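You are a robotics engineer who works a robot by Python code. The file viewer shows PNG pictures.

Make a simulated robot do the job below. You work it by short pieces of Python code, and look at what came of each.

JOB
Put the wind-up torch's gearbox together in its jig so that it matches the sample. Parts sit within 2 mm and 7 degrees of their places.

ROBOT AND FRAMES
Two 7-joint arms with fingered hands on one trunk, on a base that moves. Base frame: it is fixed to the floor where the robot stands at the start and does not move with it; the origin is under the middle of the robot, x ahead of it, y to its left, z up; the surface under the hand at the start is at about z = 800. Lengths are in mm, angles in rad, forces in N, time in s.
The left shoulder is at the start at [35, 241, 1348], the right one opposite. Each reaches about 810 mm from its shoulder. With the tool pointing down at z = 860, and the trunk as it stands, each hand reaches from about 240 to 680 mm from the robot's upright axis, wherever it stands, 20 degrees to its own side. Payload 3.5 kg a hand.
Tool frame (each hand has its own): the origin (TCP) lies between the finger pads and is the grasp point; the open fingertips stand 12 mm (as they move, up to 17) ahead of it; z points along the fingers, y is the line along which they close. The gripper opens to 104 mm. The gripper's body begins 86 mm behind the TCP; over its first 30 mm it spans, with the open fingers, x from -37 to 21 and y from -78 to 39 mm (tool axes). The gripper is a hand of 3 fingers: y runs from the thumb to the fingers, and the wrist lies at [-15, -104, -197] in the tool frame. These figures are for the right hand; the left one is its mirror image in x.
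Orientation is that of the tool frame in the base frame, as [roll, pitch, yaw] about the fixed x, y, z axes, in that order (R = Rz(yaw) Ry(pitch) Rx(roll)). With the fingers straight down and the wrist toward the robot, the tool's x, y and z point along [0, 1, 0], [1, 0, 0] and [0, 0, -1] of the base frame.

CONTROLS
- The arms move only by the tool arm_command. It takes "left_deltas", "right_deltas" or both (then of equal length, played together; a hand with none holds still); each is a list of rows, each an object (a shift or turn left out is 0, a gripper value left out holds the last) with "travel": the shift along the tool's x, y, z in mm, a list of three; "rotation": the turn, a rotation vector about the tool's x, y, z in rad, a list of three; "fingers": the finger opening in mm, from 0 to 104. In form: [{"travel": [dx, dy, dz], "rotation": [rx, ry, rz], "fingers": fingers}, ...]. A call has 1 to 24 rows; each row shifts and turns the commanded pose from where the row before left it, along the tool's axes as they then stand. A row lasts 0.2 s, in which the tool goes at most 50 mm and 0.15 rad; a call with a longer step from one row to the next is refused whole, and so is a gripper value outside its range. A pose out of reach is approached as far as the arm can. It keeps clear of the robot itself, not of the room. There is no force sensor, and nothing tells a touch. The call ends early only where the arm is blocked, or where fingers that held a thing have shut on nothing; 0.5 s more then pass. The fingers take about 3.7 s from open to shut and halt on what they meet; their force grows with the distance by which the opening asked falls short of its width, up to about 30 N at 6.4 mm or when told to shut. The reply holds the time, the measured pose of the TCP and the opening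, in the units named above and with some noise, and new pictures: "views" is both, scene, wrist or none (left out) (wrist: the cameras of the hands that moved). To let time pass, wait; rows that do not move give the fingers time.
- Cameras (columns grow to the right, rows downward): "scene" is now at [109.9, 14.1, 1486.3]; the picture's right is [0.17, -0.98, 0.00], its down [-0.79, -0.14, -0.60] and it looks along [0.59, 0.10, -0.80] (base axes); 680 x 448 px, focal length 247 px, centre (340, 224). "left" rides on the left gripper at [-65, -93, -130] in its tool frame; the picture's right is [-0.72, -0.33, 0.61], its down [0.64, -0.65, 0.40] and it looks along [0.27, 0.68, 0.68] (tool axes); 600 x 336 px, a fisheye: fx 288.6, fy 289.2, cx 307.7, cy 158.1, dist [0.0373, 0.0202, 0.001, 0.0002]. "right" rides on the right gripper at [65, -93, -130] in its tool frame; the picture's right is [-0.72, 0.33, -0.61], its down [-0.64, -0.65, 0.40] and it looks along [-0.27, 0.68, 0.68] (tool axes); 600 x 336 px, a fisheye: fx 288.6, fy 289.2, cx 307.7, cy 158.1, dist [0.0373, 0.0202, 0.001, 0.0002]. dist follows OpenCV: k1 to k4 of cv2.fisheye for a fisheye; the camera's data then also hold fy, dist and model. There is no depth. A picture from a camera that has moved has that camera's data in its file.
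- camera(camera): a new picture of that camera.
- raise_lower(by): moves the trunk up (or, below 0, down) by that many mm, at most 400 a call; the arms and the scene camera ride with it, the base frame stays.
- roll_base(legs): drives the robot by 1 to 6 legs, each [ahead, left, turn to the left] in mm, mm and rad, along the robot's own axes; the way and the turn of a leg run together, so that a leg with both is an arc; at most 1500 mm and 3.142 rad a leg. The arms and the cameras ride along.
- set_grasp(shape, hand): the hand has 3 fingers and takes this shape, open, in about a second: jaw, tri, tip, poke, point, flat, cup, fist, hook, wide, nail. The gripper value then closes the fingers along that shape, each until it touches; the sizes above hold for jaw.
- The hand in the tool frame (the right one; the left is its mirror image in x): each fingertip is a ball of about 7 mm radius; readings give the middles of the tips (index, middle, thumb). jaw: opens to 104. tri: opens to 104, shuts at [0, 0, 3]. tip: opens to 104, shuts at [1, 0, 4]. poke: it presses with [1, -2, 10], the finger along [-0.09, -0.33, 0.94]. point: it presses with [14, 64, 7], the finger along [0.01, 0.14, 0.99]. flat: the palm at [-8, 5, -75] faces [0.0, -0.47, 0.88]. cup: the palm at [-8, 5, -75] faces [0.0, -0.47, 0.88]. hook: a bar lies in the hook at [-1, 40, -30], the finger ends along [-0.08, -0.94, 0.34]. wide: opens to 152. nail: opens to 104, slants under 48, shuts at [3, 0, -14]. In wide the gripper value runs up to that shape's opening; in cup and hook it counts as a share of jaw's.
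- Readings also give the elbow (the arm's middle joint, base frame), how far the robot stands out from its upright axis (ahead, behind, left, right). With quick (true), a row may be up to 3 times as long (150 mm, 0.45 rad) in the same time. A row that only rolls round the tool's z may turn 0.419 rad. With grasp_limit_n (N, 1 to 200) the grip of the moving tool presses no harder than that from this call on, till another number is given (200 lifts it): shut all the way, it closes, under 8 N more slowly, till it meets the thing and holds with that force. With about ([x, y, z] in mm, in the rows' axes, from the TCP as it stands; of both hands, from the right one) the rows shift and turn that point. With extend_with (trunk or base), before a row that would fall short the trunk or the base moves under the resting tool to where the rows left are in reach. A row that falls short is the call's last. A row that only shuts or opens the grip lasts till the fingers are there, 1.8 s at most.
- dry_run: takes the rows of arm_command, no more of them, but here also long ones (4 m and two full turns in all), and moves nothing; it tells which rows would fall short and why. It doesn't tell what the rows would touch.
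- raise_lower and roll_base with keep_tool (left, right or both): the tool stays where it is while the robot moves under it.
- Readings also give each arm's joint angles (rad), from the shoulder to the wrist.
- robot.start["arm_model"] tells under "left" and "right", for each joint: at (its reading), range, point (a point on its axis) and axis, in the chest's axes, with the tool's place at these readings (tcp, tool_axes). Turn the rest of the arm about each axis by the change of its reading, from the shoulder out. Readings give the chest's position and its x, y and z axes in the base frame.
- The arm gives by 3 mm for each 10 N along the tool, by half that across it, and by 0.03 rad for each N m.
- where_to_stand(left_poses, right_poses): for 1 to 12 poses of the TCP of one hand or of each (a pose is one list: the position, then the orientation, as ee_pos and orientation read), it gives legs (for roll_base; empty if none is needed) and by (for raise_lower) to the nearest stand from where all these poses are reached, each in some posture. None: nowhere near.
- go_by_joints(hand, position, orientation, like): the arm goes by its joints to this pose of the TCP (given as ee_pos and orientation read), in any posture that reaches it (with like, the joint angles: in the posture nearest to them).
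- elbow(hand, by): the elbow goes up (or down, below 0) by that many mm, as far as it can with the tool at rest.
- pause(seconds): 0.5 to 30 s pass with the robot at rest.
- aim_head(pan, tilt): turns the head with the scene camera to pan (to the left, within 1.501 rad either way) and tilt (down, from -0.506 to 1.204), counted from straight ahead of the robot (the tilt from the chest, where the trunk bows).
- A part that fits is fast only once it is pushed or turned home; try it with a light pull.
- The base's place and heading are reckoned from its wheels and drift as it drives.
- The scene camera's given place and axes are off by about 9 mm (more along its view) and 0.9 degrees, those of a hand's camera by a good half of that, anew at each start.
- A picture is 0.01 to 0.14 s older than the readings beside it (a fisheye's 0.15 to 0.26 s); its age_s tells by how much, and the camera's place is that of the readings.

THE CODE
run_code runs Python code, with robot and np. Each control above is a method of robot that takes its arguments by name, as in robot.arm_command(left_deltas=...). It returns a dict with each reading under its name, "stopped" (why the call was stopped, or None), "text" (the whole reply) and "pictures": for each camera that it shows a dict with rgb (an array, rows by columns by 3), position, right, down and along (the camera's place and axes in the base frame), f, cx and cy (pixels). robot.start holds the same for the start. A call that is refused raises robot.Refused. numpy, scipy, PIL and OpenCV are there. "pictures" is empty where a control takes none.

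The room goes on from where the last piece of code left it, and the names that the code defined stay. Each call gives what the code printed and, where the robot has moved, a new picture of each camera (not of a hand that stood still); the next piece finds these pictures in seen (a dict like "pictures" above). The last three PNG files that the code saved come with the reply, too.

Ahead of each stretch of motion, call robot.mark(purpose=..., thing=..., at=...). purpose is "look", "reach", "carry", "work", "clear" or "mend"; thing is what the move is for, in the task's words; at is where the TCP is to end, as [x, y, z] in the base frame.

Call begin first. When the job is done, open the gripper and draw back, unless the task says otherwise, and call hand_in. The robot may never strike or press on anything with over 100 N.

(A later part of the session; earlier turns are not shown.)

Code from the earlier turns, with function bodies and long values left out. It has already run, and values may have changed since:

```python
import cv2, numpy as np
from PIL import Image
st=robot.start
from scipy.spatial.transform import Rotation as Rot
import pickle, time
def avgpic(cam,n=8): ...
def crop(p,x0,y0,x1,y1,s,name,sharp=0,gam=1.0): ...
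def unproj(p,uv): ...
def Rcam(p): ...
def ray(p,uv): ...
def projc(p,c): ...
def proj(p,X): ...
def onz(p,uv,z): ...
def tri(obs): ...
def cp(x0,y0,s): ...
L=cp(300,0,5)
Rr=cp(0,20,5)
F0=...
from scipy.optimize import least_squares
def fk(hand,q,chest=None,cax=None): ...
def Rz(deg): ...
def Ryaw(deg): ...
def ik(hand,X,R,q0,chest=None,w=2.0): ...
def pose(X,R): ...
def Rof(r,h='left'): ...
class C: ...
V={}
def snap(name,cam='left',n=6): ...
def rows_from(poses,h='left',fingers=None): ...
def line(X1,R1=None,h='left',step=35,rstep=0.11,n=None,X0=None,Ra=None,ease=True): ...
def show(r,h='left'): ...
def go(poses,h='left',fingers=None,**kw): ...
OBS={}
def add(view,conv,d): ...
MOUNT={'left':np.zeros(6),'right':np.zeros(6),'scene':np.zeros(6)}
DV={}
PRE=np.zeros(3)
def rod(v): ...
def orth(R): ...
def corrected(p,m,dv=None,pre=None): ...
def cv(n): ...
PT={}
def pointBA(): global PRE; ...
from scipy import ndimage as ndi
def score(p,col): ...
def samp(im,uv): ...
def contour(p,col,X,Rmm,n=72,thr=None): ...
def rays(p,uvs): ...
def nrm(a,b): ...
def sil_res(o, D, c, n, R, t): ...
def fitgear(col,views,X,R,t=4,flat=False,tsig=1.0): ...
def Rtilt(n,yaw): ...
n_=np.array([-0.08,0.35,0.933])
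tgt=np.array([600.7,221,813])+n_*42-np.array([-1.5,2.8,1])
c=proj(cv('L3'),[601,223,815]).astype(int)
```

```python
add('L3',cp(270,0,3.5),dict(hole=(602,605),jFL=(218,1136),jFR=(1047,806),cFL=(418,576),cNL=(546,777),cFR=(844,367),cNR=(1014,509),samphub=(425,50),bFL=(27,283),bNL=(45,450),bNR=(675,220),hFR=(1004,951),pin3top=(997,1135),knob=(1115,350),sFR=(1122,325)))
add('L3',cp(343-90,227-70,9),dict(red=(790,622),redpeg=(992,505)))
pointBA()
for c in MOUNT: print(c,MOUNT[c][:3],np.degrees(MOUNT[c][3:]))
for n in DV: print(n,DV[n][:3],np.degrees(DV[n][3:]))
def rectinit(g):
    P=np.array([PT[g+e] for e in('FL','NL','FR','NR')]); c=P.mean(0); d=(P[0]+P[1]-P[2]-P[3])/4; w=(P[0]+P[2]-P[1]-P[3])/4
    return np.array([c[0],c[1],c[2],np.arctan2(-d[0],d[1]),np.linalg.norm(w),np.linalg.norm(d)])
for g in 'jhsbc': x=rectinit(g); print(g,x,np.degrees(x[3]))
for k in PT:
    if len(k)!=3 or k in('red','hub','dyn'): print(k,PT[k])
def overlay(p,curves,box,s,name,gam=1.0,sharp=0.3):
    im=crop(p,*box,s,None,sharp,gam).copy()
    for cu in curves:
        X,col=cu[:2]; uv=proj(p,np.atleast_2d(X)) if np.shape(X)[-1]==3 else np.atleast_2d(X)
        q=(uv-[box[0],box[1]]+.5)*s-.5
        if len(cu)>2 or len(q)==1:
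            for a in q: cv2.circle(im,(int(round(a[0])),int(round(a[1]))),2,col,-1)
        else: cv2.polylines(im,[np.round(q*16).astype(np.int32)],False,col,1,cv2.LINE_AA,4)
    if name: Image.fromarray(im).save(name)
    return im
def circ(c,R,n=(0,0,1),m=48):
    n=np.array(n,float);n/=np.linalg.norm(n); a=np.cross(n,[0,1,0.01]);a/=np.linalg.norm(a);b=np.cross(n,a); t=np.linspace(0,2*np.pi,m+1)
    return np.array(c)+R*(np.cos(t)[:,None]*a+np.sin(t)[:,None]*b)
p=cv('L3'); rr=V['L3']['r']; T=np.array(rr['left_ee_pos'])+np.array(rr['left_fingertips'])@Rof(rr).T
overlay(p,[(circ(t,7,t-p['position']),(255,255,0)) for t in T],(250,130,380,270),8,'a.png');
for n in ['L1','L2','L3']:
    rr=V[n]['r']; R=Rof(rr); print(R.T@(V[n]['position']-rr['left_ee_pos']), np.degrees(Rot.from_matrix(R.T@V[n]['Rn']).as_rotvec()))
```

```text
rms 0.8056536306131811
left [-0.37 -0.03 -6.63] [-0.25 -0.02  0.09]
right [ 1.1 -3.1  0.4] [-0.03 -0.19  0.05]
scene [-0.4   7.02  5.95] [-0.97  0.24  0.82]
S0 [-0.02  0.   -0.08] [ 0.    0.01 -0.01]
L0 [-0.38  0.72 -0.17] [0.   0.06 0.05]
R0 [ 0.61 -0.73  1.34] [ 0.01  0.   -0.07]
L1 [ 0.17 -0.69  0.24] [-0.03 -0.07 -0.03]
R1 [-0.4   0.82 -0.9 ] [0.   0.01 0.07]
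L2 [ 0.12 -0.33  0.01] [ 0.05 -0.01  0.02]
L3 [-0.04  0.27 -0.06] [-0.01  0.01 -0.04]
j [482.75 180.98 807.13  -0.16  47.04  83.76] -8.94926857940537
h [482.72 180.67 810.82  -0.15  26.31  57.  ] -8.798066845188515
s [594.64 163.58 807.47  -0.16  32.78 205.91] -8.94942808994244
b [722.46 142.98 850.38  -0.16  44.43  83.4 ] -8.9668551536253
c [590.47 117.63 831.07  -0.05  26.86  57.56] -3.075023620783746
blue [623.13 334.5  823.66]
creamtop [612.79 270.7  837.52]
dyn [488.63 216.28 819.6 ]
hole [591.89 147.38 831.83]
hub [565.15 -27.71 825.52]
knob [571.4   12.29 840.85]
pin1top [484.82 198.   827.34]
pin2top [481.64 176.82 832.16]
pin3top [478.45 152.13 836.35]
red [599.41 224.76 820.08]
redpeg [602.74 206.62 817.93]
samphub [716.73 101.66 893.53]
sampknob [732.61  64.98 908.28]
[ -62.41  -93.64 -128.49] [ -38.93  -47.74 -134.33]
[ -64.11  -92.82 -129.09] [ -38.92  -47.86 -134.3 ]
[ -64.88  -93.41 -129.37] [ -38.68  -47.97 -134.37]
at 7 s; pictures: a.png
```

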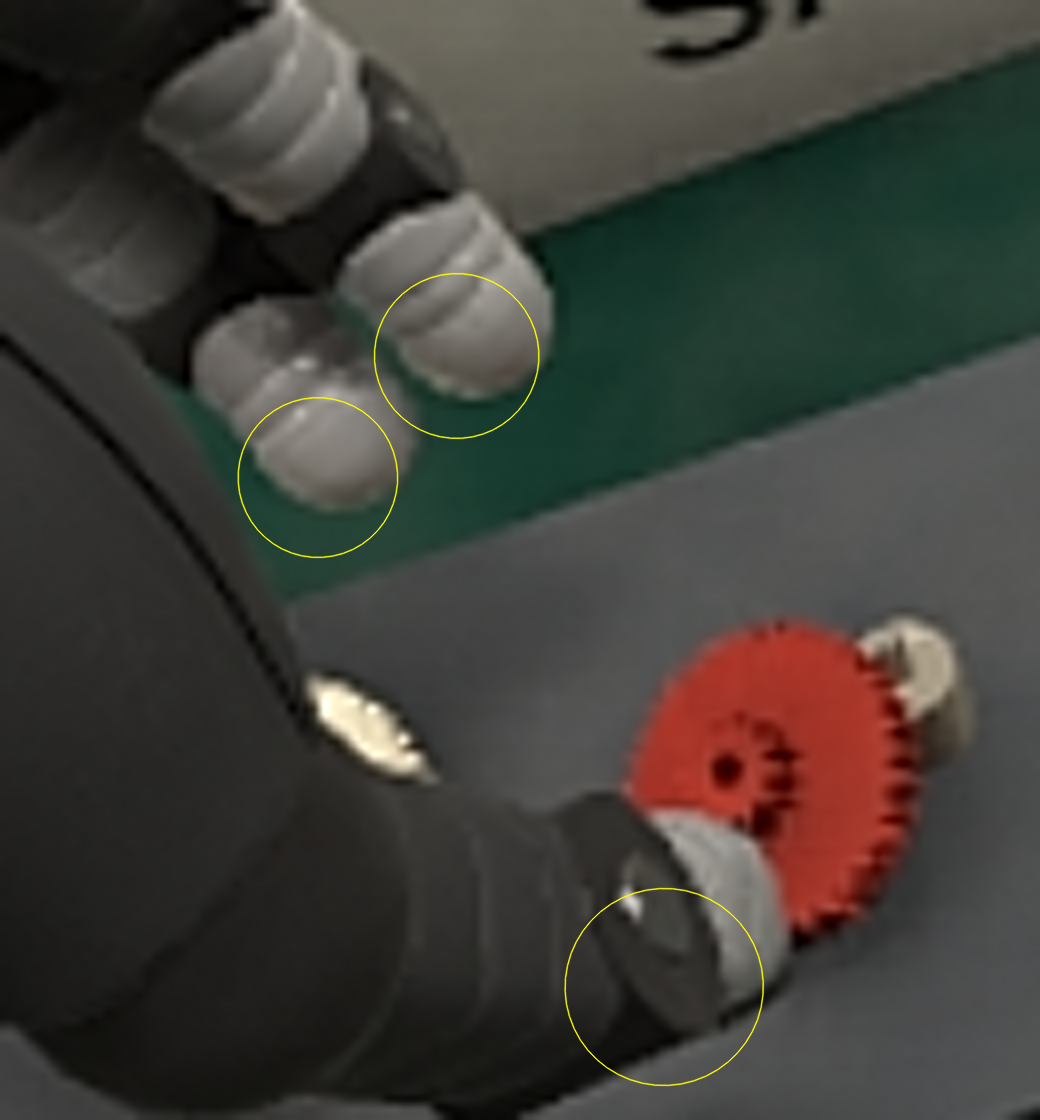

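```python
ims=[]
for n,h,box in [('L1','left',(250,110,390,320)),('L2','left',(250,110,390,320)),('R1','right',(230,120,370,330))]:
    p=cv(n); rr=V[n]['r']; T=np.array(rr[h+'_ee_pos'])+np.array(rr[h+'_fingertips'])@Rof(rr,h).T
    overlay(p,[(circ(t,7,t-p['position']),(255,255,0)) for t in T],box,5.5,n+'.png',0.8)
```

```text
at 7 s; pictures: L1.png, L2.png, R1.png
```

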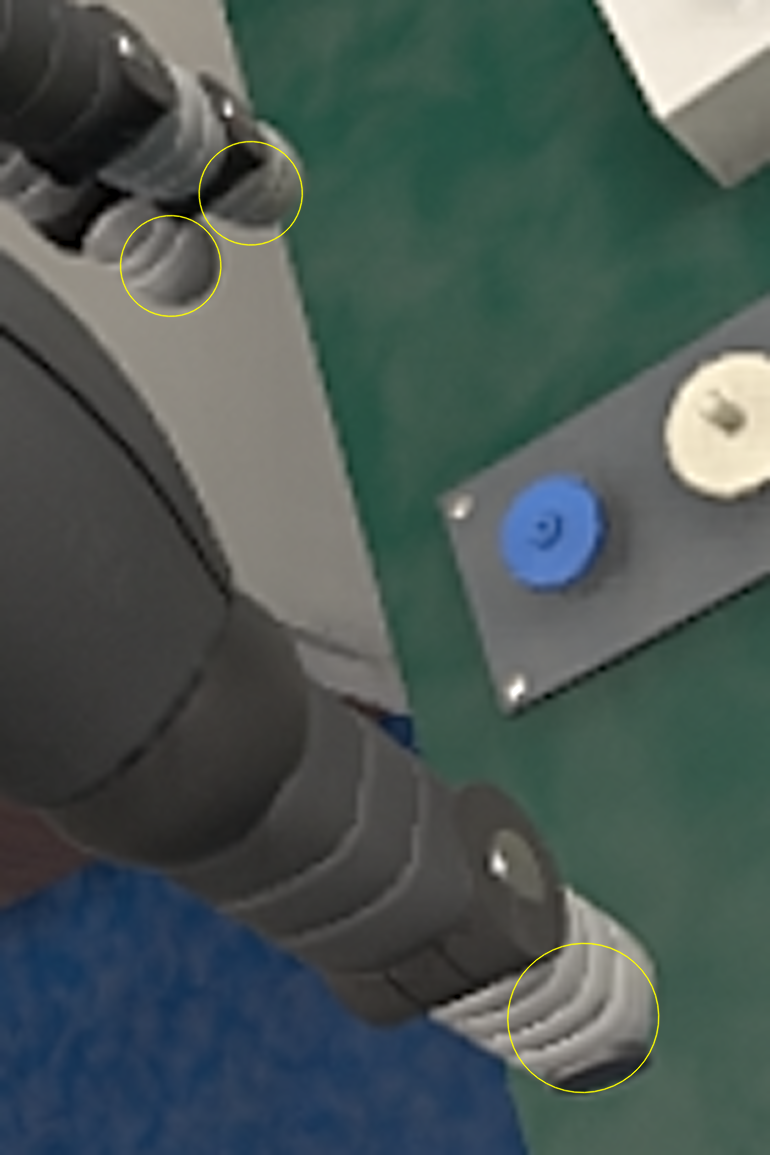

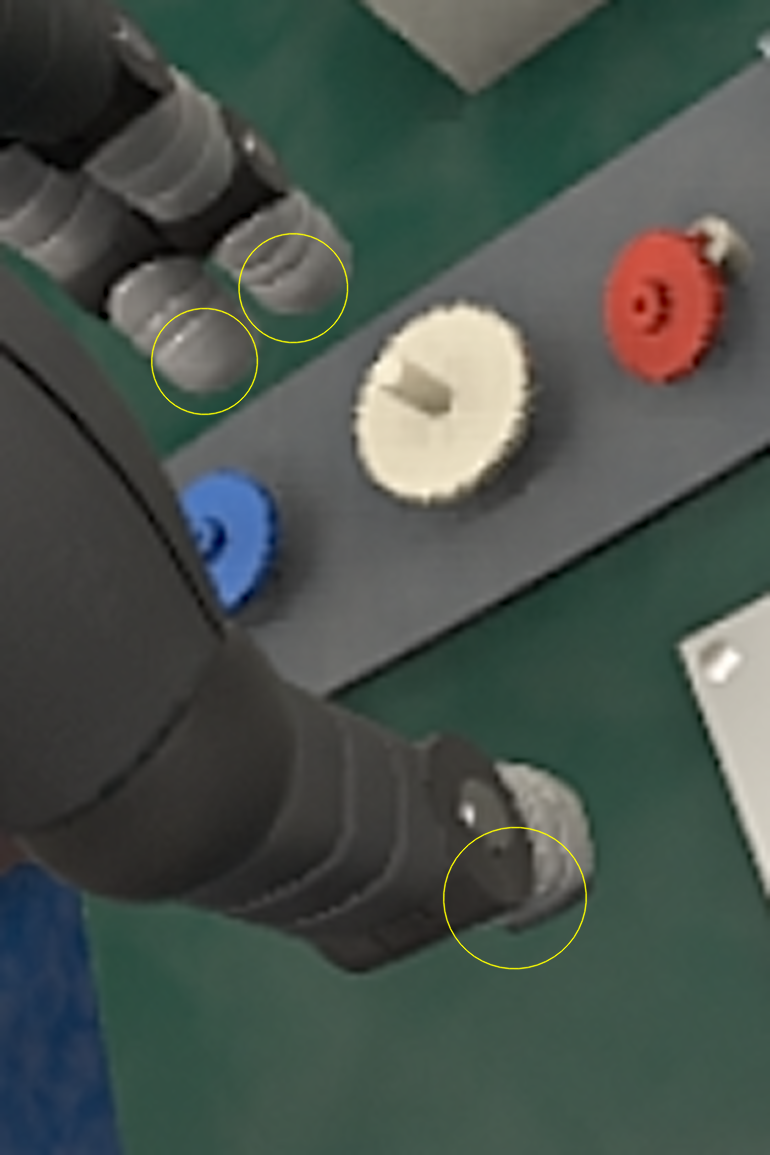

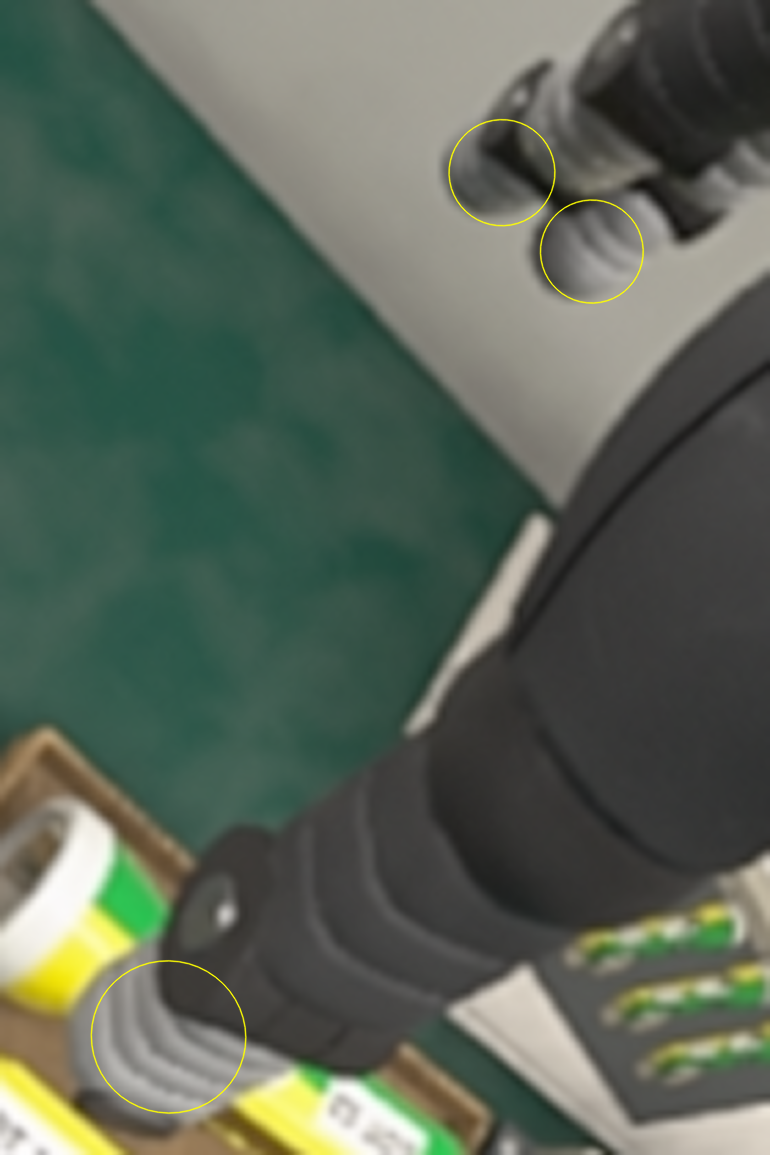

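```python
src='''
import numpy as np, cv2
def solve(blocks,free,iters=8,verbose=False):
    # blocks: list of (func, [param names], robust)
    idx={};o=0
    for k in free: idx[k]=o;o+=len(PAR[k])
    for it in range(iters):
        H=np.eye(o)*1e-6;g=np.zeros(o);tot=0;cnt=0
        for f,ks,rob in blocks:
            ks=[k for k in dict.fromkeys(ks) if k in idx]
            if not ks: continue
            r0=f()
            if len(r0)==0: continue
            J=[];I=[]
            for k in ks:
                for i in range(len(PAR[k])):
                    v=PAR[k][i];PAR[k][i]=v+1e-5;J.append((f()-r0)/1e-5);PAR[k][i]=v;I.append(idx[k]+i)
            J=np.array(J).T;w=1/(1+(r0/rob)**2) if rob else np.ones(len(r0))
            H[np.ix_(I,I)]+=J.T@(J*w[:,None]);g[I]+=J.T@(w*r0);tot+=(w*r0*r0).sum();cnt+=len(r0)
        d=-np.linalg.solve(H,g)
        for k in free: PAR[k]+=d[idx[k]:idx[k]+len(PAR[k])]
        if np.abs(d).max()<2e-3: break
    if verbose: print('it',it,'rms',np.sqrt(tot/cnt),cnt)
    sd=np.sqrt(np.diag(np.linalg.inv(H)))
    return {k:sd[idx[k]:idx[k]+len(PAR[k])] for k in free}
'''
exec(src)
PAR={}
NOM={'left':(np.array([-65,-93,-130.]),orth(np.array([[-0.7192,-0.3263,0.6134],[0.6408,-0.6527,0.4042],[0.2685,0.6838,0.6786]]).T)),
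     'right':(np.array([65,-93,-130.]),orth(np.array([[-0.7192,0.3263,-0.6134],[-0.6408,-0.6527,0.4042],[-0.2685,0.6838,0.6786]]).T))}
V['L0']['r']=V['R0']['r']={k:v for k,v in st.items() if k!='pictures'}
for h in NOM: PAR['m_'+h]=MOUNT[h].copy(); PAR['n_'+h]=np.zeros(6)
PAR['pre']=PRE.copy(); PAR['cmdoff']=np.array([-1,2.5,0.5,0,0,0.]); PAR['bias']=np.zeros(1); PAR['intr']=np.zeros(3)
def initview(n):
    p=V[n];h=p['cam']; p['X0']=np.array(p['r'][h+'_ee_pos'],float); p['R0']=Rof(p['r'],h); p['Rn']=orth(Rcam(p)); PAR['v_'+n]=np.zeros(6)
def tool(n,world=True):
    p=V[n];d=PAR['v_'+n]; X=p['X0']+d[:3];R=rod(d[3:])@p['R0']
    if world and n in('L0','R0'):
        pre=PAR['pre'];D=rod([0,0,pre[2]]);X=D@X+[pre[0],pre[1],0];R=D@R
    return X,R
def mount(h,k='m_'):
    o,Rm=NOM[h];m=PAR[k+h]; return o+Rm@m[:3],Rm@rod(m[3:])
def camat(p,X,R):
    o,Rm=mount(p['cam']); Rc=R@Rm
    q={k:p[k] for k in ('f','fy','cx','cy','dist','model','rgb','rgbf','cam') if k in p}
    if p['cam']=='left':
        a=PAR['intr'];q['f']*=1+a[0];q['fy']*=1+a[0];q['cx']+=a[1];q['cy']+=a[2]
    q.update(position=X+R@o,right=Rc[:,0],down=Rc[:,1],along=Rc[:,2]); return q
def cv(n): return camat(V[n],*tool(n))
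def ct(n): return camat(V[n],np.zeros(3),np.eye(3))
def rvec(R): return cv2.Rodrigues(R)[0].ravel() if np.trace(R)<2.99 else np.array([R[2,1]-R[1,2],R[0,2]-R[2,0],R[1,0]-R[0,1]])/2
def vk(n): return ['v_'+n,'m_'+V[n]['cam'],'intr']+(['pre'] if n in('L0','R0') else [])
def prior_blocks(n):
    p=V[n];h=p['cam']
    def f():
        X,R=tool(n,False);o,Rm=mount(h,'n_')
        res=[PAR['v_'+n]/np.array([.7]*3+[.0012]*3),(X+R@o-p['position'])/.7,rvec(R@Rm@p['Rn'].T)/.0015]
        if 'cmdX' in p and h=='left' and not p.get('contact'): res+=[(X-p['cmdX']-PAR['cmdoff'][:3])/.8,(rvec(R@p['cmdR'].T)-PAR['cmdoff'][3:])/.003]
        return np.concatenate(res)
    return [(f,['v_'+n,'n_'+h,'cmdoff'],0)]
def global_blocks():
    B=[]
    for k,s in [('m_left',[3.5]*3+[.006]*3),('m_right',[3.5]*3+[.006]*3),('n_left',[.4]*3+[.0015]*3),('n_right',[.4]*3+[.0015]*3),('pre',[3,3,.005]),('cmdoff',[5]*3+[.01]*3),('bias',[.2]),('intr',[.002,.5,.5])]:
        B.append(((lambda k=k,s=np.array(s):PAR[k]/s),[k],0))
    return B
def point_blocks(n,sig=0.4):
    ks=[k for k in OBS.get(n,{}) if 'p_'+k in PAR]
    if not ks: return []
    uv=np.array([OBS[n][k] for k in ks])
    return [((lambda:((proj(cv(n),np.array([PAR['p_'+k] for k in ks]))-uv)/sig).ravel()),vk(n)+['p_'+k for k in ks],2)]
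TIP={}
c_=cp(250,110,5.5); TIP['L1']=[c_(252,180),c_(170,256)]; TIP['L2']=[c_(298,262),c_(203,342)]
c_=cp(250,130,8); TIP['L3']=[c_(475,320),c_(337,432)]
c_=cp(230,120,5.5); TIP['R1']=[c_(494,172),c_(584,253)]
def tip_blocks(n):
    if n not in TIP: return []
    T=np.array(V[n]['r'][V[n]['cam']+'_fingertips'])[:2]
    return [((lambda:((proj(ct(n),T)-np.array(TIP[n]))/1.5).ravel()),vk(n),0)]
for k in PT: PAR['p_'+k]=PT[k].copy()
for g in 'jhsbc': PAR['r_'+g]=rectinit(g)
PAR['r_s']+=[0,0,-1,0,6,6]
PAR['fence']=np.array([0.3,0.]); PAR['dyn']=np.r_[PT['dyn']-[0,0,4.5],11.5]
HV=['L0','R0','L1','R1','L2','L3']
for n in HV: initview(n)
B=global_blocks()
for n in HV: B+=prior_blocks(n)+[(f,k,0) for f,k,_ in point_blocks(n)]+tip_blocks(n)
free=[k for k in PAR if k[:2] in('v_','m_','n_','p_') or k in('pre','cmdoff')]
sd=solve(B,free,verbose=True)
def rep(ks,sd=None):
    for k in ks:
        v=PAR[k].copy(); s=sd[k].copy() if sd and k in sd else np.zeros(len(v))
        if k[:2] in('v_','m_','n_') or k=='cmdoff': v[3:]*=57.3;s[3:]*=57.3
        if k[:2]=='r_': v[3]*=57.3;s[3]*=57.3
        print(k,v,'+-',s)
rep([k for k in free if k[:2]!='p_'],sd)
for k in PT: PT[k]=PAR['p_'+k].copy()
for g in 'jhsbc': PAR['r_'+g]=rectinit(g)
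PAR['r_s']+=[0,0,-1,0,6,6]; PAR['dyn']=np.r_[PT['dyn']-[0,0,4.5],11.5]
def rect_pts(x,side,s,grow=0,dz=0):
    ex=np.array([np.cos(x[3]),np.sin(x[3]),0]);ey=np.array([-ex[1],ex[0],0]);c=x[:3]+[0,0,dz]
    m,t,a,b={'F':(ex,ey,x[4],x[5]),'N':(-ex,ey,x[4],x[5]),'L':(ey,ex,x[5],x[4]),'R':(-ey,ex,x[5],x[4])}[side]
    return c+m*(a+grow)+np.outer(s*b,t),np.tile(m,(len(s),1)),np.tile(t,(len(s),1))
def model_curves():
    cu=[]
    for g in 'jhsbc':
        for sd_ in 'FNLR': cu.append((rect_pts(PAR['r_'+g],sd_,np.linspace(-1,1,30))[0],(255,0,255)))
    cu.append((circ(PAR['dyn'][:3],PAR['dyn'][3]),(255,0,0)))
    return cu
overlay(cv('L2'),model_curves(),(270,0,600,336),3.5,'a.png');
```

```text
it 2 rms 0.6102008997336276 473
m_left [-0.95  3.22 -6.19 -0.34 -0.01  0.08] +- [0.62 0.71 1.69 0.15 0.12 0.15]
n_left [-0.09  0.52  0.3  -0.02  0.01  0.04] +- [0.31 0.31 0.31 0.05 0.05 0.05]
m_right [ 1.13 -2.01 -0.12 -0.02 -0.22  0.01] +- [1.04 0.93 1.61 0.16 0.19 0.14]
n_right [-0.15  0.41 -0.03 -0.01  0.04 -0.  ] +- [0.35 0.35 0.35 0.06 0.06 0.06]
pre [ 1.55 -0.01 -0.  ] +- [0.68 0.91 0.  ]
cmdoff [-0.61  1.9   0.11 -0.04 -0.01  0.05] +- [0.56 0.56 0.55 0.1  0.1  0.1 ]
v_L0 [-0.22  0.38  0.2   0.01  0.    0.02] +- [0.47 0.47 0.44 0.05 0.05 0.05]
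v_R0 [-0.41 -0.17 -0.99 -0.03 -0.02  0.02] +- [0.48 0.47 0.47 0.05 0.05 0.05]
v_L1 [-0.59  1.28 -0.28  0.03  0.02 -0.02] +- [0.4  0.4  0.4  0.05 0.05 0.04]
v_R1 [-0.68  0.22 -0.04  0.01 -0.02 -0.01] +- [0.47 0.46 0.46 0.05 0.05 0.05]
v_L2 [ 0.55 -0.3  -0.77  0.04 -0.02 -0.  ] +- [0.35 0.38 0.36 0.05 0.05 0.04]
v_L3 [ 0.02 -0.52  0.08 -0.07 -0.01 -0.04] +- [0.39 0.42 0.42 0.05 0.05 0.05]
at 7 s; pictures: a.png
```

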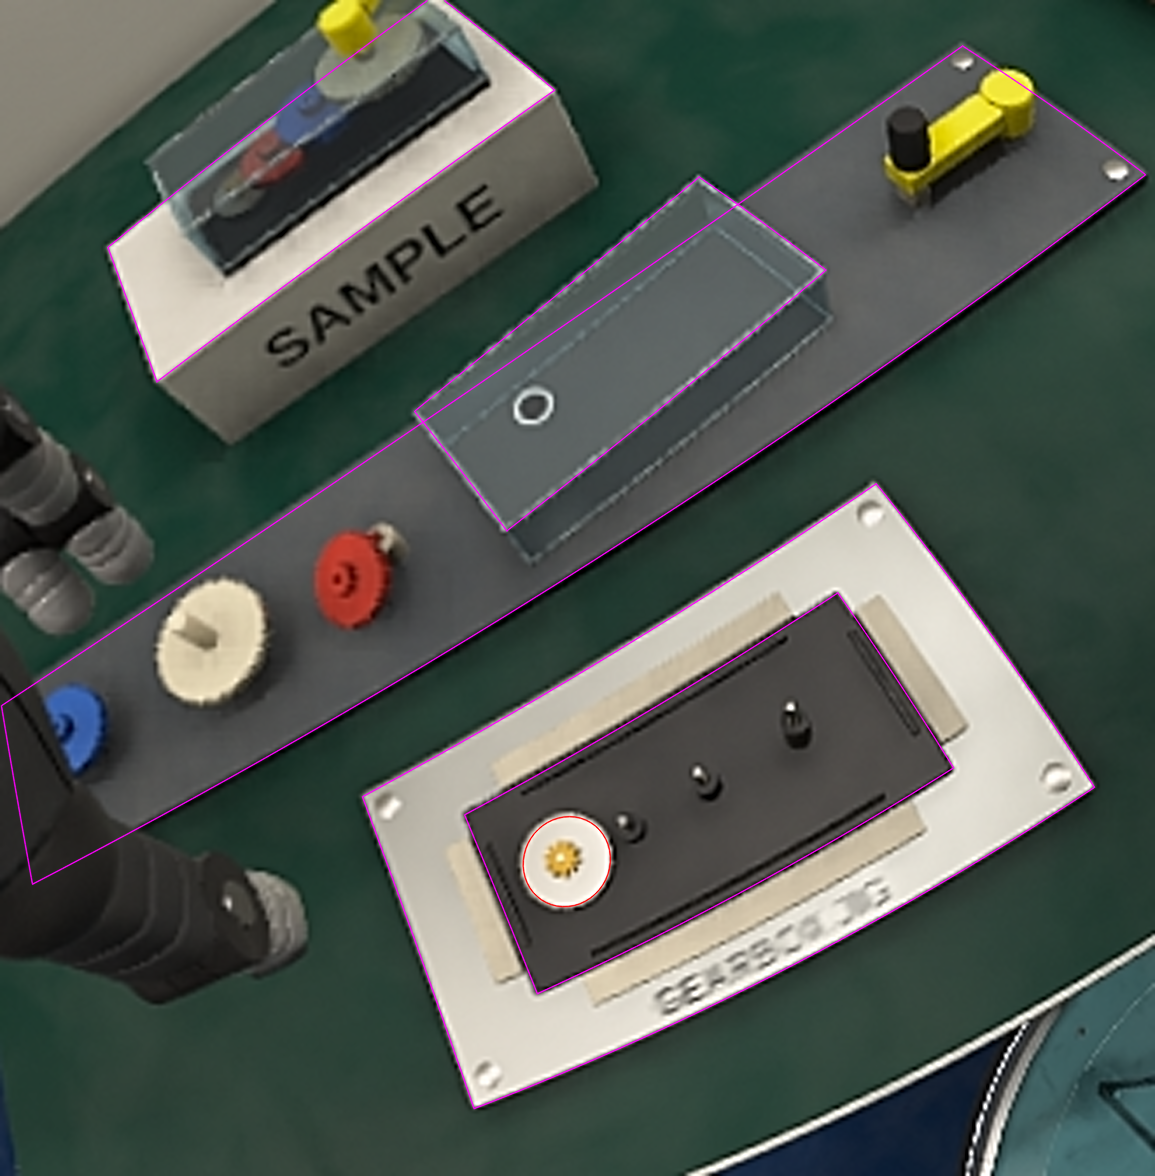

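```python
def handmask(n):
    p=V[n];h=p['cam'];m=np.zeros((336,600),np.uint8)
    poly=np.array([(0,105),(60,125),(140,88),(225,78),(285,120),(300,160),(280,190),(305,228),(325,228),(325,280),(270,278),(195,228),(165,275),(110,336),(0,336)])
    if h=='right': poly[:,0]=621-poly[:,0]
    cv2.fillPoly(m,[poly.astype(np.int32)],1)
    T=proj(ct(n),np.array(p['r'][h+'_fingertips']))
    for t,b,w in zip(T,[(265,125),(255,150),(285,245)],[32,32,44]):
        b=(621-b[0],b[1]) if h=='right' else b
        cv2.line(m,b,(int(t[0]),int(t[1])),1,w)
    for extra in p.get('mask',[]): cv2.fillPoly(m,[np.array(extra,np.int32)],1)
    col=((score(p,'red')>35)|(score(p,'blue')>45)|(score(p,'yellow')>70)).astype(np.uint8)
    return m|cv2.dilate(col,np.ones((7,7),np.uint8))
def rect_edge(g,side,kind,rng,thr,grow=None):
    def f(s):
        if grow: return rect_pts(PAR['r_'+g],side,s,*PAR[grow])
        return rect_pts(PAR['r_'+g],side,s)
    return dict(name=g+side+(grow or ''),f=f,keys=['r_'+g]+([grow] if grow else []),kind=kind,rng=rng,thr=thr,g=g,grow=grow)
def circ_edge(key,kind,thr,g=None):
    def f(s):
        x=PAR[key];a=s*np.pi;m=np.stack([np.cos(a),np.sin(a),0*a],1)
        return x[:3]+x[3]*m,m,np.stack([-m[:,1],m[:,0],0*a],1)
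    return dict(name=key,f=f,keys=[key],kind=kind,rng=[(-1,1)],thr=thr,g=g or key,grow=None)
ED=[rect_edge('j',s_,'bright',[(-.95,.95)],45) for s_ in 'FNLR']
ED+=[rect_edge('h',s_,'dark',[(-.65,.65)],45) for s_ in 'FNLR']+[rect_edge('h',s_,'dark',[(-.65,.65)],45,'fence') for s_ in 'FNLR']
ED+=[rect_edge('b','N','bright',[(-.95,.95)],25),rect_edge('b','L','bright',[(-.93,.93)],25),rect_edge('b','R','bright',[(-.93,-.2)],25),rect_edge('b','F','bright',[(.8,.96)],25)]
ED+=[rect_edge('s','N','bright',[(-.98,.98)],12),rect_edge('s','L','bright',[(-.9,.9)],12),rect_edge('s','R','bright',[(-.9,.9)],12),rect_edge('s','F','bright',[(-.98,-.62),(.15,.45),(.7,.98)],12)]
ED+=[rect_edge('c',s_,'ridge',[(-.92,.92)],15) for s_ in 'FNLR']
ED+=[circ_edge('dyn','bright',30)]
EM={}
def measure(n,w=2.5,edges=None,store=True):
    p=cv(n);mask=handmask(n);im=p['rgbf']@np.array([.3,.59,.11],np.float32);out=[]
    for e in (edges or ED):
        if e['g'] in V[n].get('skip',[]) or e['name'] in V[n].get('skip',[]): continue
        s=np.concatenate([np.arange(a,b,0.002) for a,b in e['rng']]);X,m,t=e['f'](s);uv=proj(p,X)
        ok=(uv[:,0]>5)&(uv[:,0]<594)&(uv[:,1]>5)&(uv[:,1]<330)&(((X-p['position'])@p['along'])>0)
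        if e['g']=='h': vis=((p['position']-X)*m).sum(1)>0; ok&=(vis if e['grow'] else ~vis)
        cum=np.r_[0,np.cumsum(np.linalg.norm(np.diff(uv,axis=0),axis=1))];ok&=np.r_[True,np.diff(np.floor(cum/4))>0]
        s,X,m,t,uv=s[ok],X[ok],m[ok],t[ok],uv[ok]
        if len(s)==0: continue
        T=proj(p,X+.1*t)-uv;T/=np.linalg.norm(T,axis=1)[:,None];N=np.stack([-T[:,1],T[:,0]],1);N*=np.sign(((proj(p,X+.1*m)-uv)*N).sum(1))[:,None]
        d=np.arange(-w-2,w+2.01,.1)
        src_=p['rgbf'][...,0] if e['g']=='s' else im
        pr=np.mean([samp(src_,uv[:,None]+d[None,:,None]*N[:,None]+k*T[:,None]) for k in(-1.5,-.5,.5,1.5)],0)
        pr=ndi.gaussian_filter1d(pr,4,axis=1)
        if e['kind']=='ridge': g=pr[:,20:-20]-(pr[:,:-40]+pr[:,40:])/2
        else: g=(pr[:,12:-28]-pr[:,28:-12])*(1 if e['kind']=='bright' else -1)
        i=g.argmax(1);gm=g.max(1);dd=d[20:-20][i];q=uv+dd[:,None]*N
        ok=(gm>e['thr']*(.5 if V[n]['cam']=='right' else 1))&(i>0)&(i<g.shape[1]-1)&(samp(mask.astype(float),q)==0)
        if ok.sum()>2: out.append((e,s[ok],q[ok],N[ok]))
    if store: EM[n]=out
    return out
def edge_res(n,em=None):
    p=cv(n);res=[]
    for e,s,q,N in (EM[n] if em is None else em):
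        b={'bright':1,'dark':-1,'ridge':0}[e['kind']]*PAR['bias'][0]
        res.append(((proj(p,e['f'](s)[0])-q)*N).sum(1)+b)
    return res
def edge_blocks(n):
    sig=0.3 if V[n]['cam']=='left' else 0.7
    if not EM[n]: return []
    return [((lambda:np.concatenate(edge_res(n))/sig),vk(n)+['bias']+[k for e,*_ in EM[n] for k in e['keys']],1.2)]
def extra_blocks():
    return [((lambda:np.array([PAR['r_j'][3]-PAR['r_s'][3],PAR['r_j'][3]-PAR['r_b'][3]])/.0005),['r_j','r_s','r_b'],0),((lambda:PAR['fence']/2),['fence'],0)]
def fullBA(views=None,rounds=2,fixed=()):
    views=views or HV
    for it in range(rounds):
        B=global_blocks()+extra_blocks()
        for n in views: measure(n,2.5 if it==0 else 1.5); B+=prior_blocks(n)+point_blocks(n,0.5)+tip_blocks(n)+edge_blocks(n)
        free=[k for k in dict.fromkeys(k for b in B for k in b[1]) if k not in fixed]
        sd=solve(B,free,verbose=True)
    return sd
t0=time.time(); sd=fullBA(); print(time.time()-t0)
rep([k for k in sd if k[:2]!='p_'],sd); print(PAR['intr']*[1000,1,1])
for n in HV: print(n,' '.join('%s:%d %.2f/%.2f'%(e[0]['name'],len(r_),np.median(r_),np.median(np.abs(r_-np.median(r_)))) for e,r_ in zip(EM[n],edge_res(n))))
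rep([k for k in sd if k[:2]=='p_' and k[-1] not in 'LR'],sd)
```

```text
it 6 rms 0.353338130657195 2607
it 3 rms 0.34260702936895127 2614
3.133594036102295
m_left [-1.18  3.04 -6.31 -0.38  0.08  0.02] +- [0.53 0.57 1.57 0.12 0.1  0.1 ]
m_right [ 0.94 -2.21 -0.26 -0.05 -0.2  -0.02] +- [0.89 0.79 1.43 0.13 0.14 0.11]
n_left [-0.1   0.52  0.3  -0.02  0.01  0.04] +- [0.31 0.31 0.31 0.05 0.05 0.05]
n_right [-0.14  0.42 -0.03 -0.01  0.04 -0.  ] +- [0.35 0.35 0.35 0.06 0.06 0.06]
pre [ 1.62  0.07 -0.  ] +- [0.61 0.76 0.  ]
cmdoff [-0.62  1.93  0.25 -0.05 -0.    0.05] +- [0.56 0.55 0.55 0.1  0.1  0.1 ]
bias [0.13] +- [0.03]
intr [-0.    0.12 -0.08] +- [0.   0.44 0.36]
r_j [481.53 182.32 804.75  -8.92  47.24  84.24] +- [1.17 0.66 1.43 0.14 0.12 0.21]
r_s [594.52 164.45 804.93  -8.92  39.43 213.51] +- [1.27 0.56 1.41 0.13 0.12 0.53]
r_b [722.96 144.56 847.56  -8.92  44.9   84.33] +- [1.48 0.57 1.33 0.14 0.25 0.23]
fence [-0.72  0.48] +- [0.23 0.51]
v_L0 [-0.24  0.24 -0.23  0.02  0.01  0.01] +- [0.46 0.46 0.4  0.04 0.05 0.05]
r_h [481.19 182.28 808.42  -8.94  27.98  58.49] +- [1.18 0.66 1.44 0.15 0.14 0.16]
r_c [589.54 119.25 829.33  -3.01  26.58  57.5 ] +- [1.22 0.52 1.37 0.14 0.07 0.15]
dyn [486.97 217.7  814.68  11.84] +- [1.23 0.69 1.56 0.07]
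v_R0 [-0.38 -0.01 -1.18 -0.03 -0.02  0.02] +- [0.47 0.47 0.45 0.05 0.05 0.05]
v_L1 [-0.69  1.37 -0.    0.02  0.   -0.03] +- [0.38 0.37 0.36 0.04 0.05 0.04]
v_R1 [-0.69  0.13  0.13  0.01 -0.01 -0.01] +- [0.46 0.45 0.44 0.05 0.05 0.05]
v_L2 [ 0.61 -0.26 -0.48  0.06 -0.   -0.02] +- [0.32 0.36 0.33 0.04 0.04 0.04]
v_L3 [ 0.05 -0.59 -0.07 -0.1   0.    0.  ] +- [0.37 0.38 0.4  0.04 0.05 0.04]
[-0.1   0.12 -0.08]
L0 jF:25 -0.07/0.00 jN:28 -0.09/0.00 jL:13 0.01/0.00 jR:14 0.02/0.00 hF:12 0.13/0.04 hL:6 0.02/0.06 hR:6 0.17/0.05 hNfence:13 0.06/0.01 bN:22 0.02/0.00 bL:7 0.02/0.00 bR:3 0.03/0.00 sN:59 0.02/0.00 sL:8 -0.08/0.10 sR:5 -0.07/0.00 sF:24 0.03/0.00 cF:15 0.30/0.10 cN:16 0.20/0.10 cL:6 0.05/0.10 cR:6 -0.04/0.05 dyn:11 0.12/0.10
R0 jF:24 -0.08/0.00 jN:26 -0.33/0.05 jL:14 -0.18/0.00 jR:15 -0.18/0.00 hF:12 0.33/0.05 hL:6 0.13/0.06 hNfence:13 0.35/0.06 hRfence:7 -0.11/0.01 bN:22 -0.09/0.00 bL:10 -0.17/0.00 bR:4 -0.07/0.10 sN:59 0.03/0.00 sL:8 0.13/0.10 sR:10 -0.06/0.00 sF:27 -0.07/0.00 cF:16 0.31/0.10 cN:17 0.10/0.00 cL:7 0.20/0.00 cR:7 0.11/0.10 dyn:11 -0.14/0.04
L1 jF:28 0.02/0.00 jN:31 0.02/0.00 jL:16 0.02/0.00 jR:17 0.03/0.00 hF:14 -0.00/0.03 hL:7 0.07/0.09 hR:7 -0.02/0.01 hNfence:15 -0.12/0.02 bN:25 0.01/0.00 bL:9 0.02/0.00 bR:4 0.04/0.00 sN:67 0.03/0.00 sL:8 0.03/0.05 sR:6 0.05/0.05 sF:31 0.13/0.00 cF:18 0.21/0.10 cN:19 0.20/0.00 cL:8 -0.25/0.10 cR:8 0.01/0.00 dyn:14 0.02/0.04
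R1 jF:25 0.03/0.00 jN:3 -0.58/0.00 jR:17 -0.07/0.00 hFfence:12 0.14/0.14 hRfence:7 -0.11/0.01 bN:25 0.00/0.00 bL:12 -0.08/0.00 bR:5 0.14/0.10 sN:52 0.03/0.05 sL:4 0.12/0.00 sR:10 0.06/0.05 sF:30 0.03/0.10 cF:18 -0.08/0.10 cN:19 0.09/0.00 cL:9 0.19/0.10 cR:9 0.02/0.10
L2 jF:41 0.02/0.10 jN:48 0.02/0.00 jL:23 0.03/0.00 jR:26 0.02/0.05 hF:21 -0.01/0.08 hL:10 -0.03/0.05 hR:11 0.06/0.01 hNfence:23 -0.01/0.04 bN:34 0.02/0.00 bL:10 -0.03/0.05 bR:5 0.03/0.00 bF:3 0.03/0.10 sN:80 -0.07/0.00 sR:8 -0.05/0.00 sF:31 0.02/0.10 cF:25 0.10/0.10 cN:27 0.00/0.10 cL:10 0.11/0.10 cR:11 -0.10/0.00 dyn:21 -0.04/0.05
L3 jF:61 0.03/0.00 jR:11 0.01/0.00 hF:30 -0.02/0.03 hR:13 -0.05/0.09 bN:46 -0.09/0.00 bL:9 0.00/0.10 bR:6 -0.07/0.00 bF:4 -0.03/0.05 sN:109 0.03/0.00 sL:17 0.02/0.09 sF:37 -0.07/0.10 cF:32 -0.10/0.09 cN:36 -0.10/0.00 cL:16 -0.04/0.05 cR:15 -0.01/0.10
p_blue [622.41 336.99 820.73] +- [1.77 1.17 2.07]
p_creamtop [612.14 272.91 834.8 ] +- [1.64 0.88 1.87]
p_red [598.65 226.46 817.4 ] +- [1.51 0.65 1.79]
p_redpeg [602.05 208.25 815.19] +- [1.49 0.62 1.76]
p_hole [591.31 148.55 829.24] +- [1.34 0.59 1.57]
p_hub [564.48 -27.61 823.44] +- [1.26 0.82 1.69]
p_knob [570.99  12.52 838.57] +- [1.22 0.72 1.48]
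p_dyn [487.26 217.84 816.88] +- [1.37 0.79 2.27]
p_pin3top [477.06 153.11 834.11] +- [1.15 0.67 1.51]
p_pin2top [480.39 178.11 829.19] +- [1.3  0.72 2.13]
p_samphub [717.37 102.78 890.93] +- [1.55 0.66 1.38]
p_sampknob [733.47  65.81 905.68] +- [1.87 0.75 1.79]
p_pin1top [482.83 199.38 827.03] +- [2.64 0.82 8.54]
at 7 s; pictures: none, as the robot has not moved
```

```python
import inspect
def measure(n,w=2.5,edges=None,store=True):
    p=cv(n);mask=handmask(n);im=p['rgbf']@np.array([.3,.59,.11],np.float32);out=[]
    for e in (edges or ED):
        if e['g'] in V[n].get('skip',[]) or e['name'] in V[n].get('skip',[]): continue
        s=np.concatenate([np.arange(a,b,0.002) for a,b in e['rng']]);X,m,t=e['f'](s);uv=proj(p,X)
        ok=(uv[:,0]>5)&(uv[:,0]<594)&(uv[:,1]>5)&(uv[:,1]<330)&(((X-p['position'])@p['along'])>0)
        if e['g']=='h': vis=((p['position']-X)*m).sum(1)>0; ok&=(vis if e['grow'] else ~vis)
        cum=np.r_[0,np.cumsum(np.linalg.norm(np.diff(uv,axis=0),axis=1))];ok&=np.r_[True,np.diff(np.floor(cum/4))>0]
        s,X,m,t,uv=s[ok],X[ok],m[ok],t[ok],uv[ok]
        if len(s)==0: continue
        T=proj(p,X+.1*t)-uv;T/=np.linalg.norm(T,axis=1)[:,None];N=np.stack([-T[:,1],T[:,0]],1);N*=np.sign(((proj(p,X+.1*m)-uv)*N).sum(1))[:,None]
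        d=np.arange(-w-2,w+2.01,.1)
        src_=p['rgbf'][...,0] if e['g']=='s' else im
        pr=np.mean([samp(src_,uv[:,None]+d[None,:,None]*N[:,None]+k*T[:,None]) for k in(-1.5,-.5,.5,1.5)],0)
        pr=ndi.gaussian_filter1d(pr,4,axis=1)
        if e['kind']=='ridge': g=pr[:,20:-20]-(pr[:,:-40]+pr[:,40:])/2
        else: g=(pr[:,12:-28]-pr[:,28:-12])*(1 if e['kind']=='bright' else -1)
        i=g.argmax(1);gm=g.max(1);ii=np.clip(i,1,g.shape[1]-2);a=np.arange(len(i));g0,g1,g2=g[a,ii-1],g[a,ii],g[a,ii+1]
        dd=d[20:-20][i]+.1*np.clip(.5*(g0-g2)/np.minimum(g0-2*g1+g2,-1e-9),-.5,.5);q=uv+dd[:,None]*N
        ok=(gm>e['thr']*(.5 if V[n]['cam']=='right' else 1))&(i>0)&(i<g.shape[1]-1)&(samp(mask.astype(float),q)==0)
        if ok.sum()>2: out.append((e,s[ok],q[ok],N[ok]))
    if store: EM[n]=out
    return out
sd=fullBA(rounds=1)
xr=fitgear('red',['L0','L1','L2','L3','R0','R1'],np.array([599,224.5,814]),15)
xb=fitgear('blue',['L0','L1','L3','R0','R1'],np.array([622.4,337,817]),17)
xc=fitgear('cream',['L0','L1','L2','R0','R1'],np.array([612,273,817]),20)
def gearcurves(x,col=(255,255,0),pin=(5.5,4)):
    n=nrm(x[3],x[4]); return [(circ(x[:3],x[5],n),col),(circ(x[:3]-n*x[6],x[5],n),(0,255,255)),(circ(x[:3]+n*pin[1],pin[0],n),col),(circ(x[:3]+n*pin[1],1.7,n),col)]
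def around(p,X,h): c=proj(p,X).astype(int); x0=int(np.clip(c[0]-h,0,p['rgb'].shape[1]-2*h));y0=int(np.clip(c[1]-h,0,p['rgb'].shape[0]-2*h)); return (x0,y0,x0+2*h,y0+2*h)
def grid(ims,nc,name):
    while len(ims)%nc: ims.append(ims[0]*0)
    Image.fromarray(np.vstack([np.hstack(ims[i:i+nc]) for i in range(0,len(ims),nc)])).save(name)
ims=[]
for n,x in [('L3',xr),('L3',xb)]:
    p=cv(n); ims+= [overlay(p,[],around(p,x[:3],28),11,None,0.8,0.6),overlay(p,gearcurves(x),around(p,x[:3],28),11,None,0.8,0.6)]
grid(ims,2,'a.png')
snap('R3','right',16); crop(V['R3'],0,50,140,200,7,'b.png',1.0,0.8);
```

```text
it 2 rms 0.3426063705930434 2621
red c [598.26 224.52 814.58] n [-0.05  0.35  0.94] tilt 20.57724570912139 az 98.44014630791989 R,t [15.25  2.75] mad 0.532812268013592
blue c [622.28 337.   818.25] n [-0.01 -0.    1.  ] tilt 0.3545524196520273 az -154.24985325462927 R,t [17.61  2.3 ] mad 0.4055007995755532
cream c [611.86 272.86 818.82] n [ 0.01 -0.01  1.  ] tilt 0.7823868020157048 az -67.82326892842357 R,t [21.97  2.61] mad 0.41881888806382056
at 7 s; pictures: a.png, b.png
```

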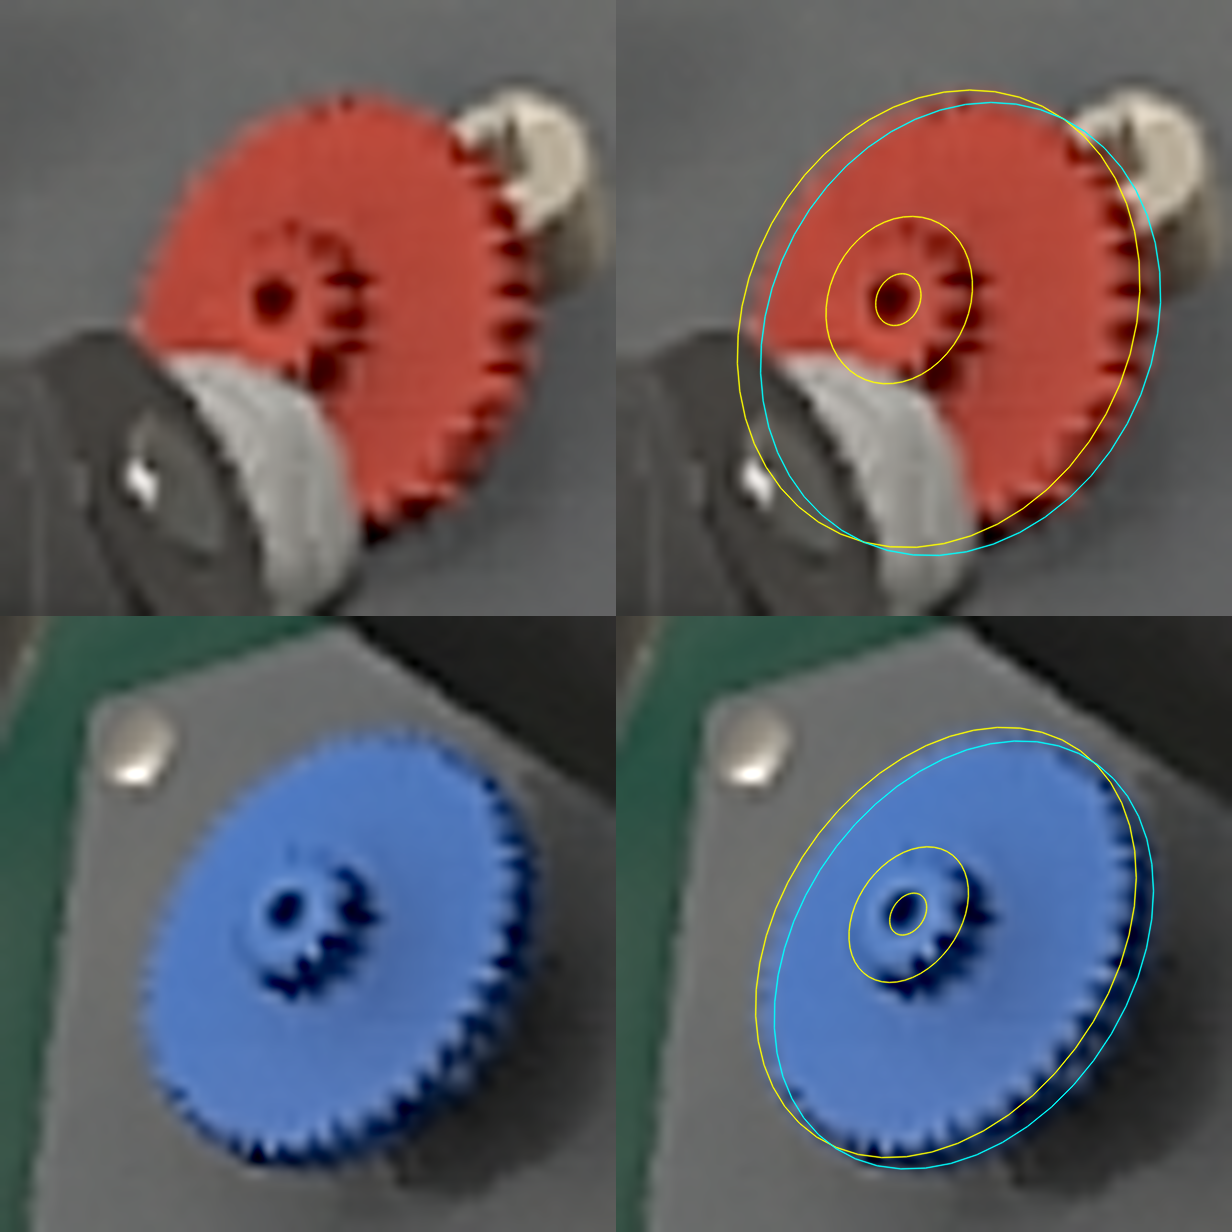

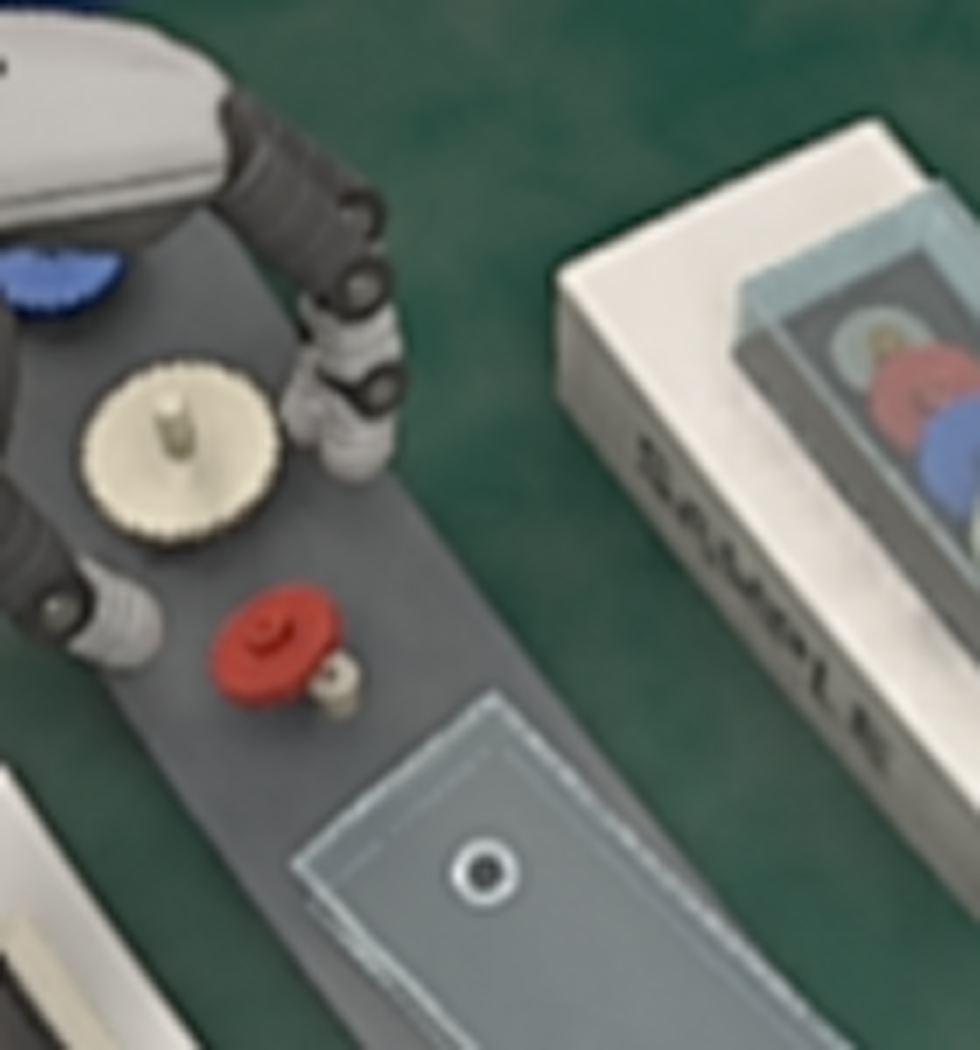

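```python
def locate(n,verbose=True,w=4):
    if 'v_'+n not in PAR: initview(n)
    sd=solve(prior_blocks(n),['v_'+n])
    for ww in (w,2,1.5):
        measure(n,ww); sd=solve(prior_blocks(n)+edge_blocks(n),['v_'+n],iters=15)
    X,R=tool(n)
    if verbose:
        print(n,'TCP',X,'+-',sd['v_'+n][:3],'off cmd',X-V[n]['cmdX'],'rot',np.degrees(rvec(R@V[n]['cmdR'].T)),'off read',PAR['v_'+n][:3])
        print('   ',' '.join('%s:%d %.2f/%.2f'%(e[0]['name'],len(r_),np.median(r_),np.median(np.abs(r_-np.median(r_)))) for e,r_ in zip(EM[n],edge_res(n))))
    return X,R
X3,R3=locate('L3')
n_=nrm(-0.07,0.375); Rg=Rtilt(n_,-1)
gm=xr[:3]-nrm(xr[3],xr[4])*xr[6]/2
Xg=gm-Rg@np.array([2.6,0.3,3.3])+n_*0.5
T=Xg+np.array([[-5.8,26,3.3],[11.4,26.4,3.8],[.4,-27,2.9]])@Rg.T; print(gm,Xg,T)
off=0.5*(X3-C.X['left'])+0.5*PAR['cmdoff'][:3]
robot.mark(purpose='reach',thing='red gear',at=Xg.tolist())
r=go(line(Xg-off,Rg,n=4),fingers=39)
snap('L4'); X4,R4=locate('L4'); print('gear in tool',R4.T@(gm-X4))
snap('R4','right',10)
grid([crop(V['L4'],270,155,380,265,7,None,.5,.8),crop(V['R4'],10,110,80,180,11,None,1,.8)],2,'a.png')
```

```text
L3 TCP [598.75 235.01 851.32] +- [0.03 0.04 0.04] off cmd [-0.09  2.11  0.14] rot [-0.18 -0.11  0.2 ] off read [ 0.05 -0.59 -0.08]
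    jF:61 0.02/0.03 jR:11 0.01/0.05 hF:31 -0.03/0.02 hR:13 -0.06/0.05 bN:45 -0.04/0.05 bL:9 0.05/0.11 bR:6 -0.04/0.03 bF:4 -0.04/0.05 sN:109 0.00/0.03 sL:17 -0.02/0.03 sF:37 -0.04/0.04 cF:32 -0.13/0.04 cN:36 -0.09/0.04 cL:16 -0.05/0.07 cR:15 0.04/0.09
[598.33 224.04 813.29] [597.71 222.94 817.73] [[623.69 216.23 818.53]
 [624.62 232.16 812.08]
 [570.98 222.42 812.95]]
t 7.9 stop None pos [598.6, 221.8, 820.3] cmd [598.06 220.92 817.53] d [0.54 0.88 2.77] rot err deg [-0.02 -0.12  0.13] w 37.8 tips [[-6.1, 25.3, 3.5], [11.3, 26.2, 3.7], [0.0, -25.9, 3.3]] q [0.169, 0.363, -0.272, 1.34, 0.682, -0.628, 0.103]
L4 TCP [597.91 222.56 821.25] +- [0.02 0.04 0.05] off cmd [-0.16  1.64  3.71] rot [ 0.02 -0.18  0.13] off read [-0.69  0.76  0.95]
    jF:71 -0.04/0.03 jR:9 -0.07/0.04 hF:37 0.01/0.02 hR:12 -0.03/0.05 bN:48 -0.10/0.05 bL:8 0.06/0.12 bR:6 -0.10/0.01 bF:4 -0.03/0.02 sN:109 -0.01/0.04 sF:22 -0.00/0.02 cF:35 -0.13/0.04 cN:41 -0.06/0.05 cL:17 -0.08/0.06 cR:16 -0.01/0.09
gear in tool [ 4.17 -0.17  6.95]
at 8 s; pictures: scene, left, a.png
```

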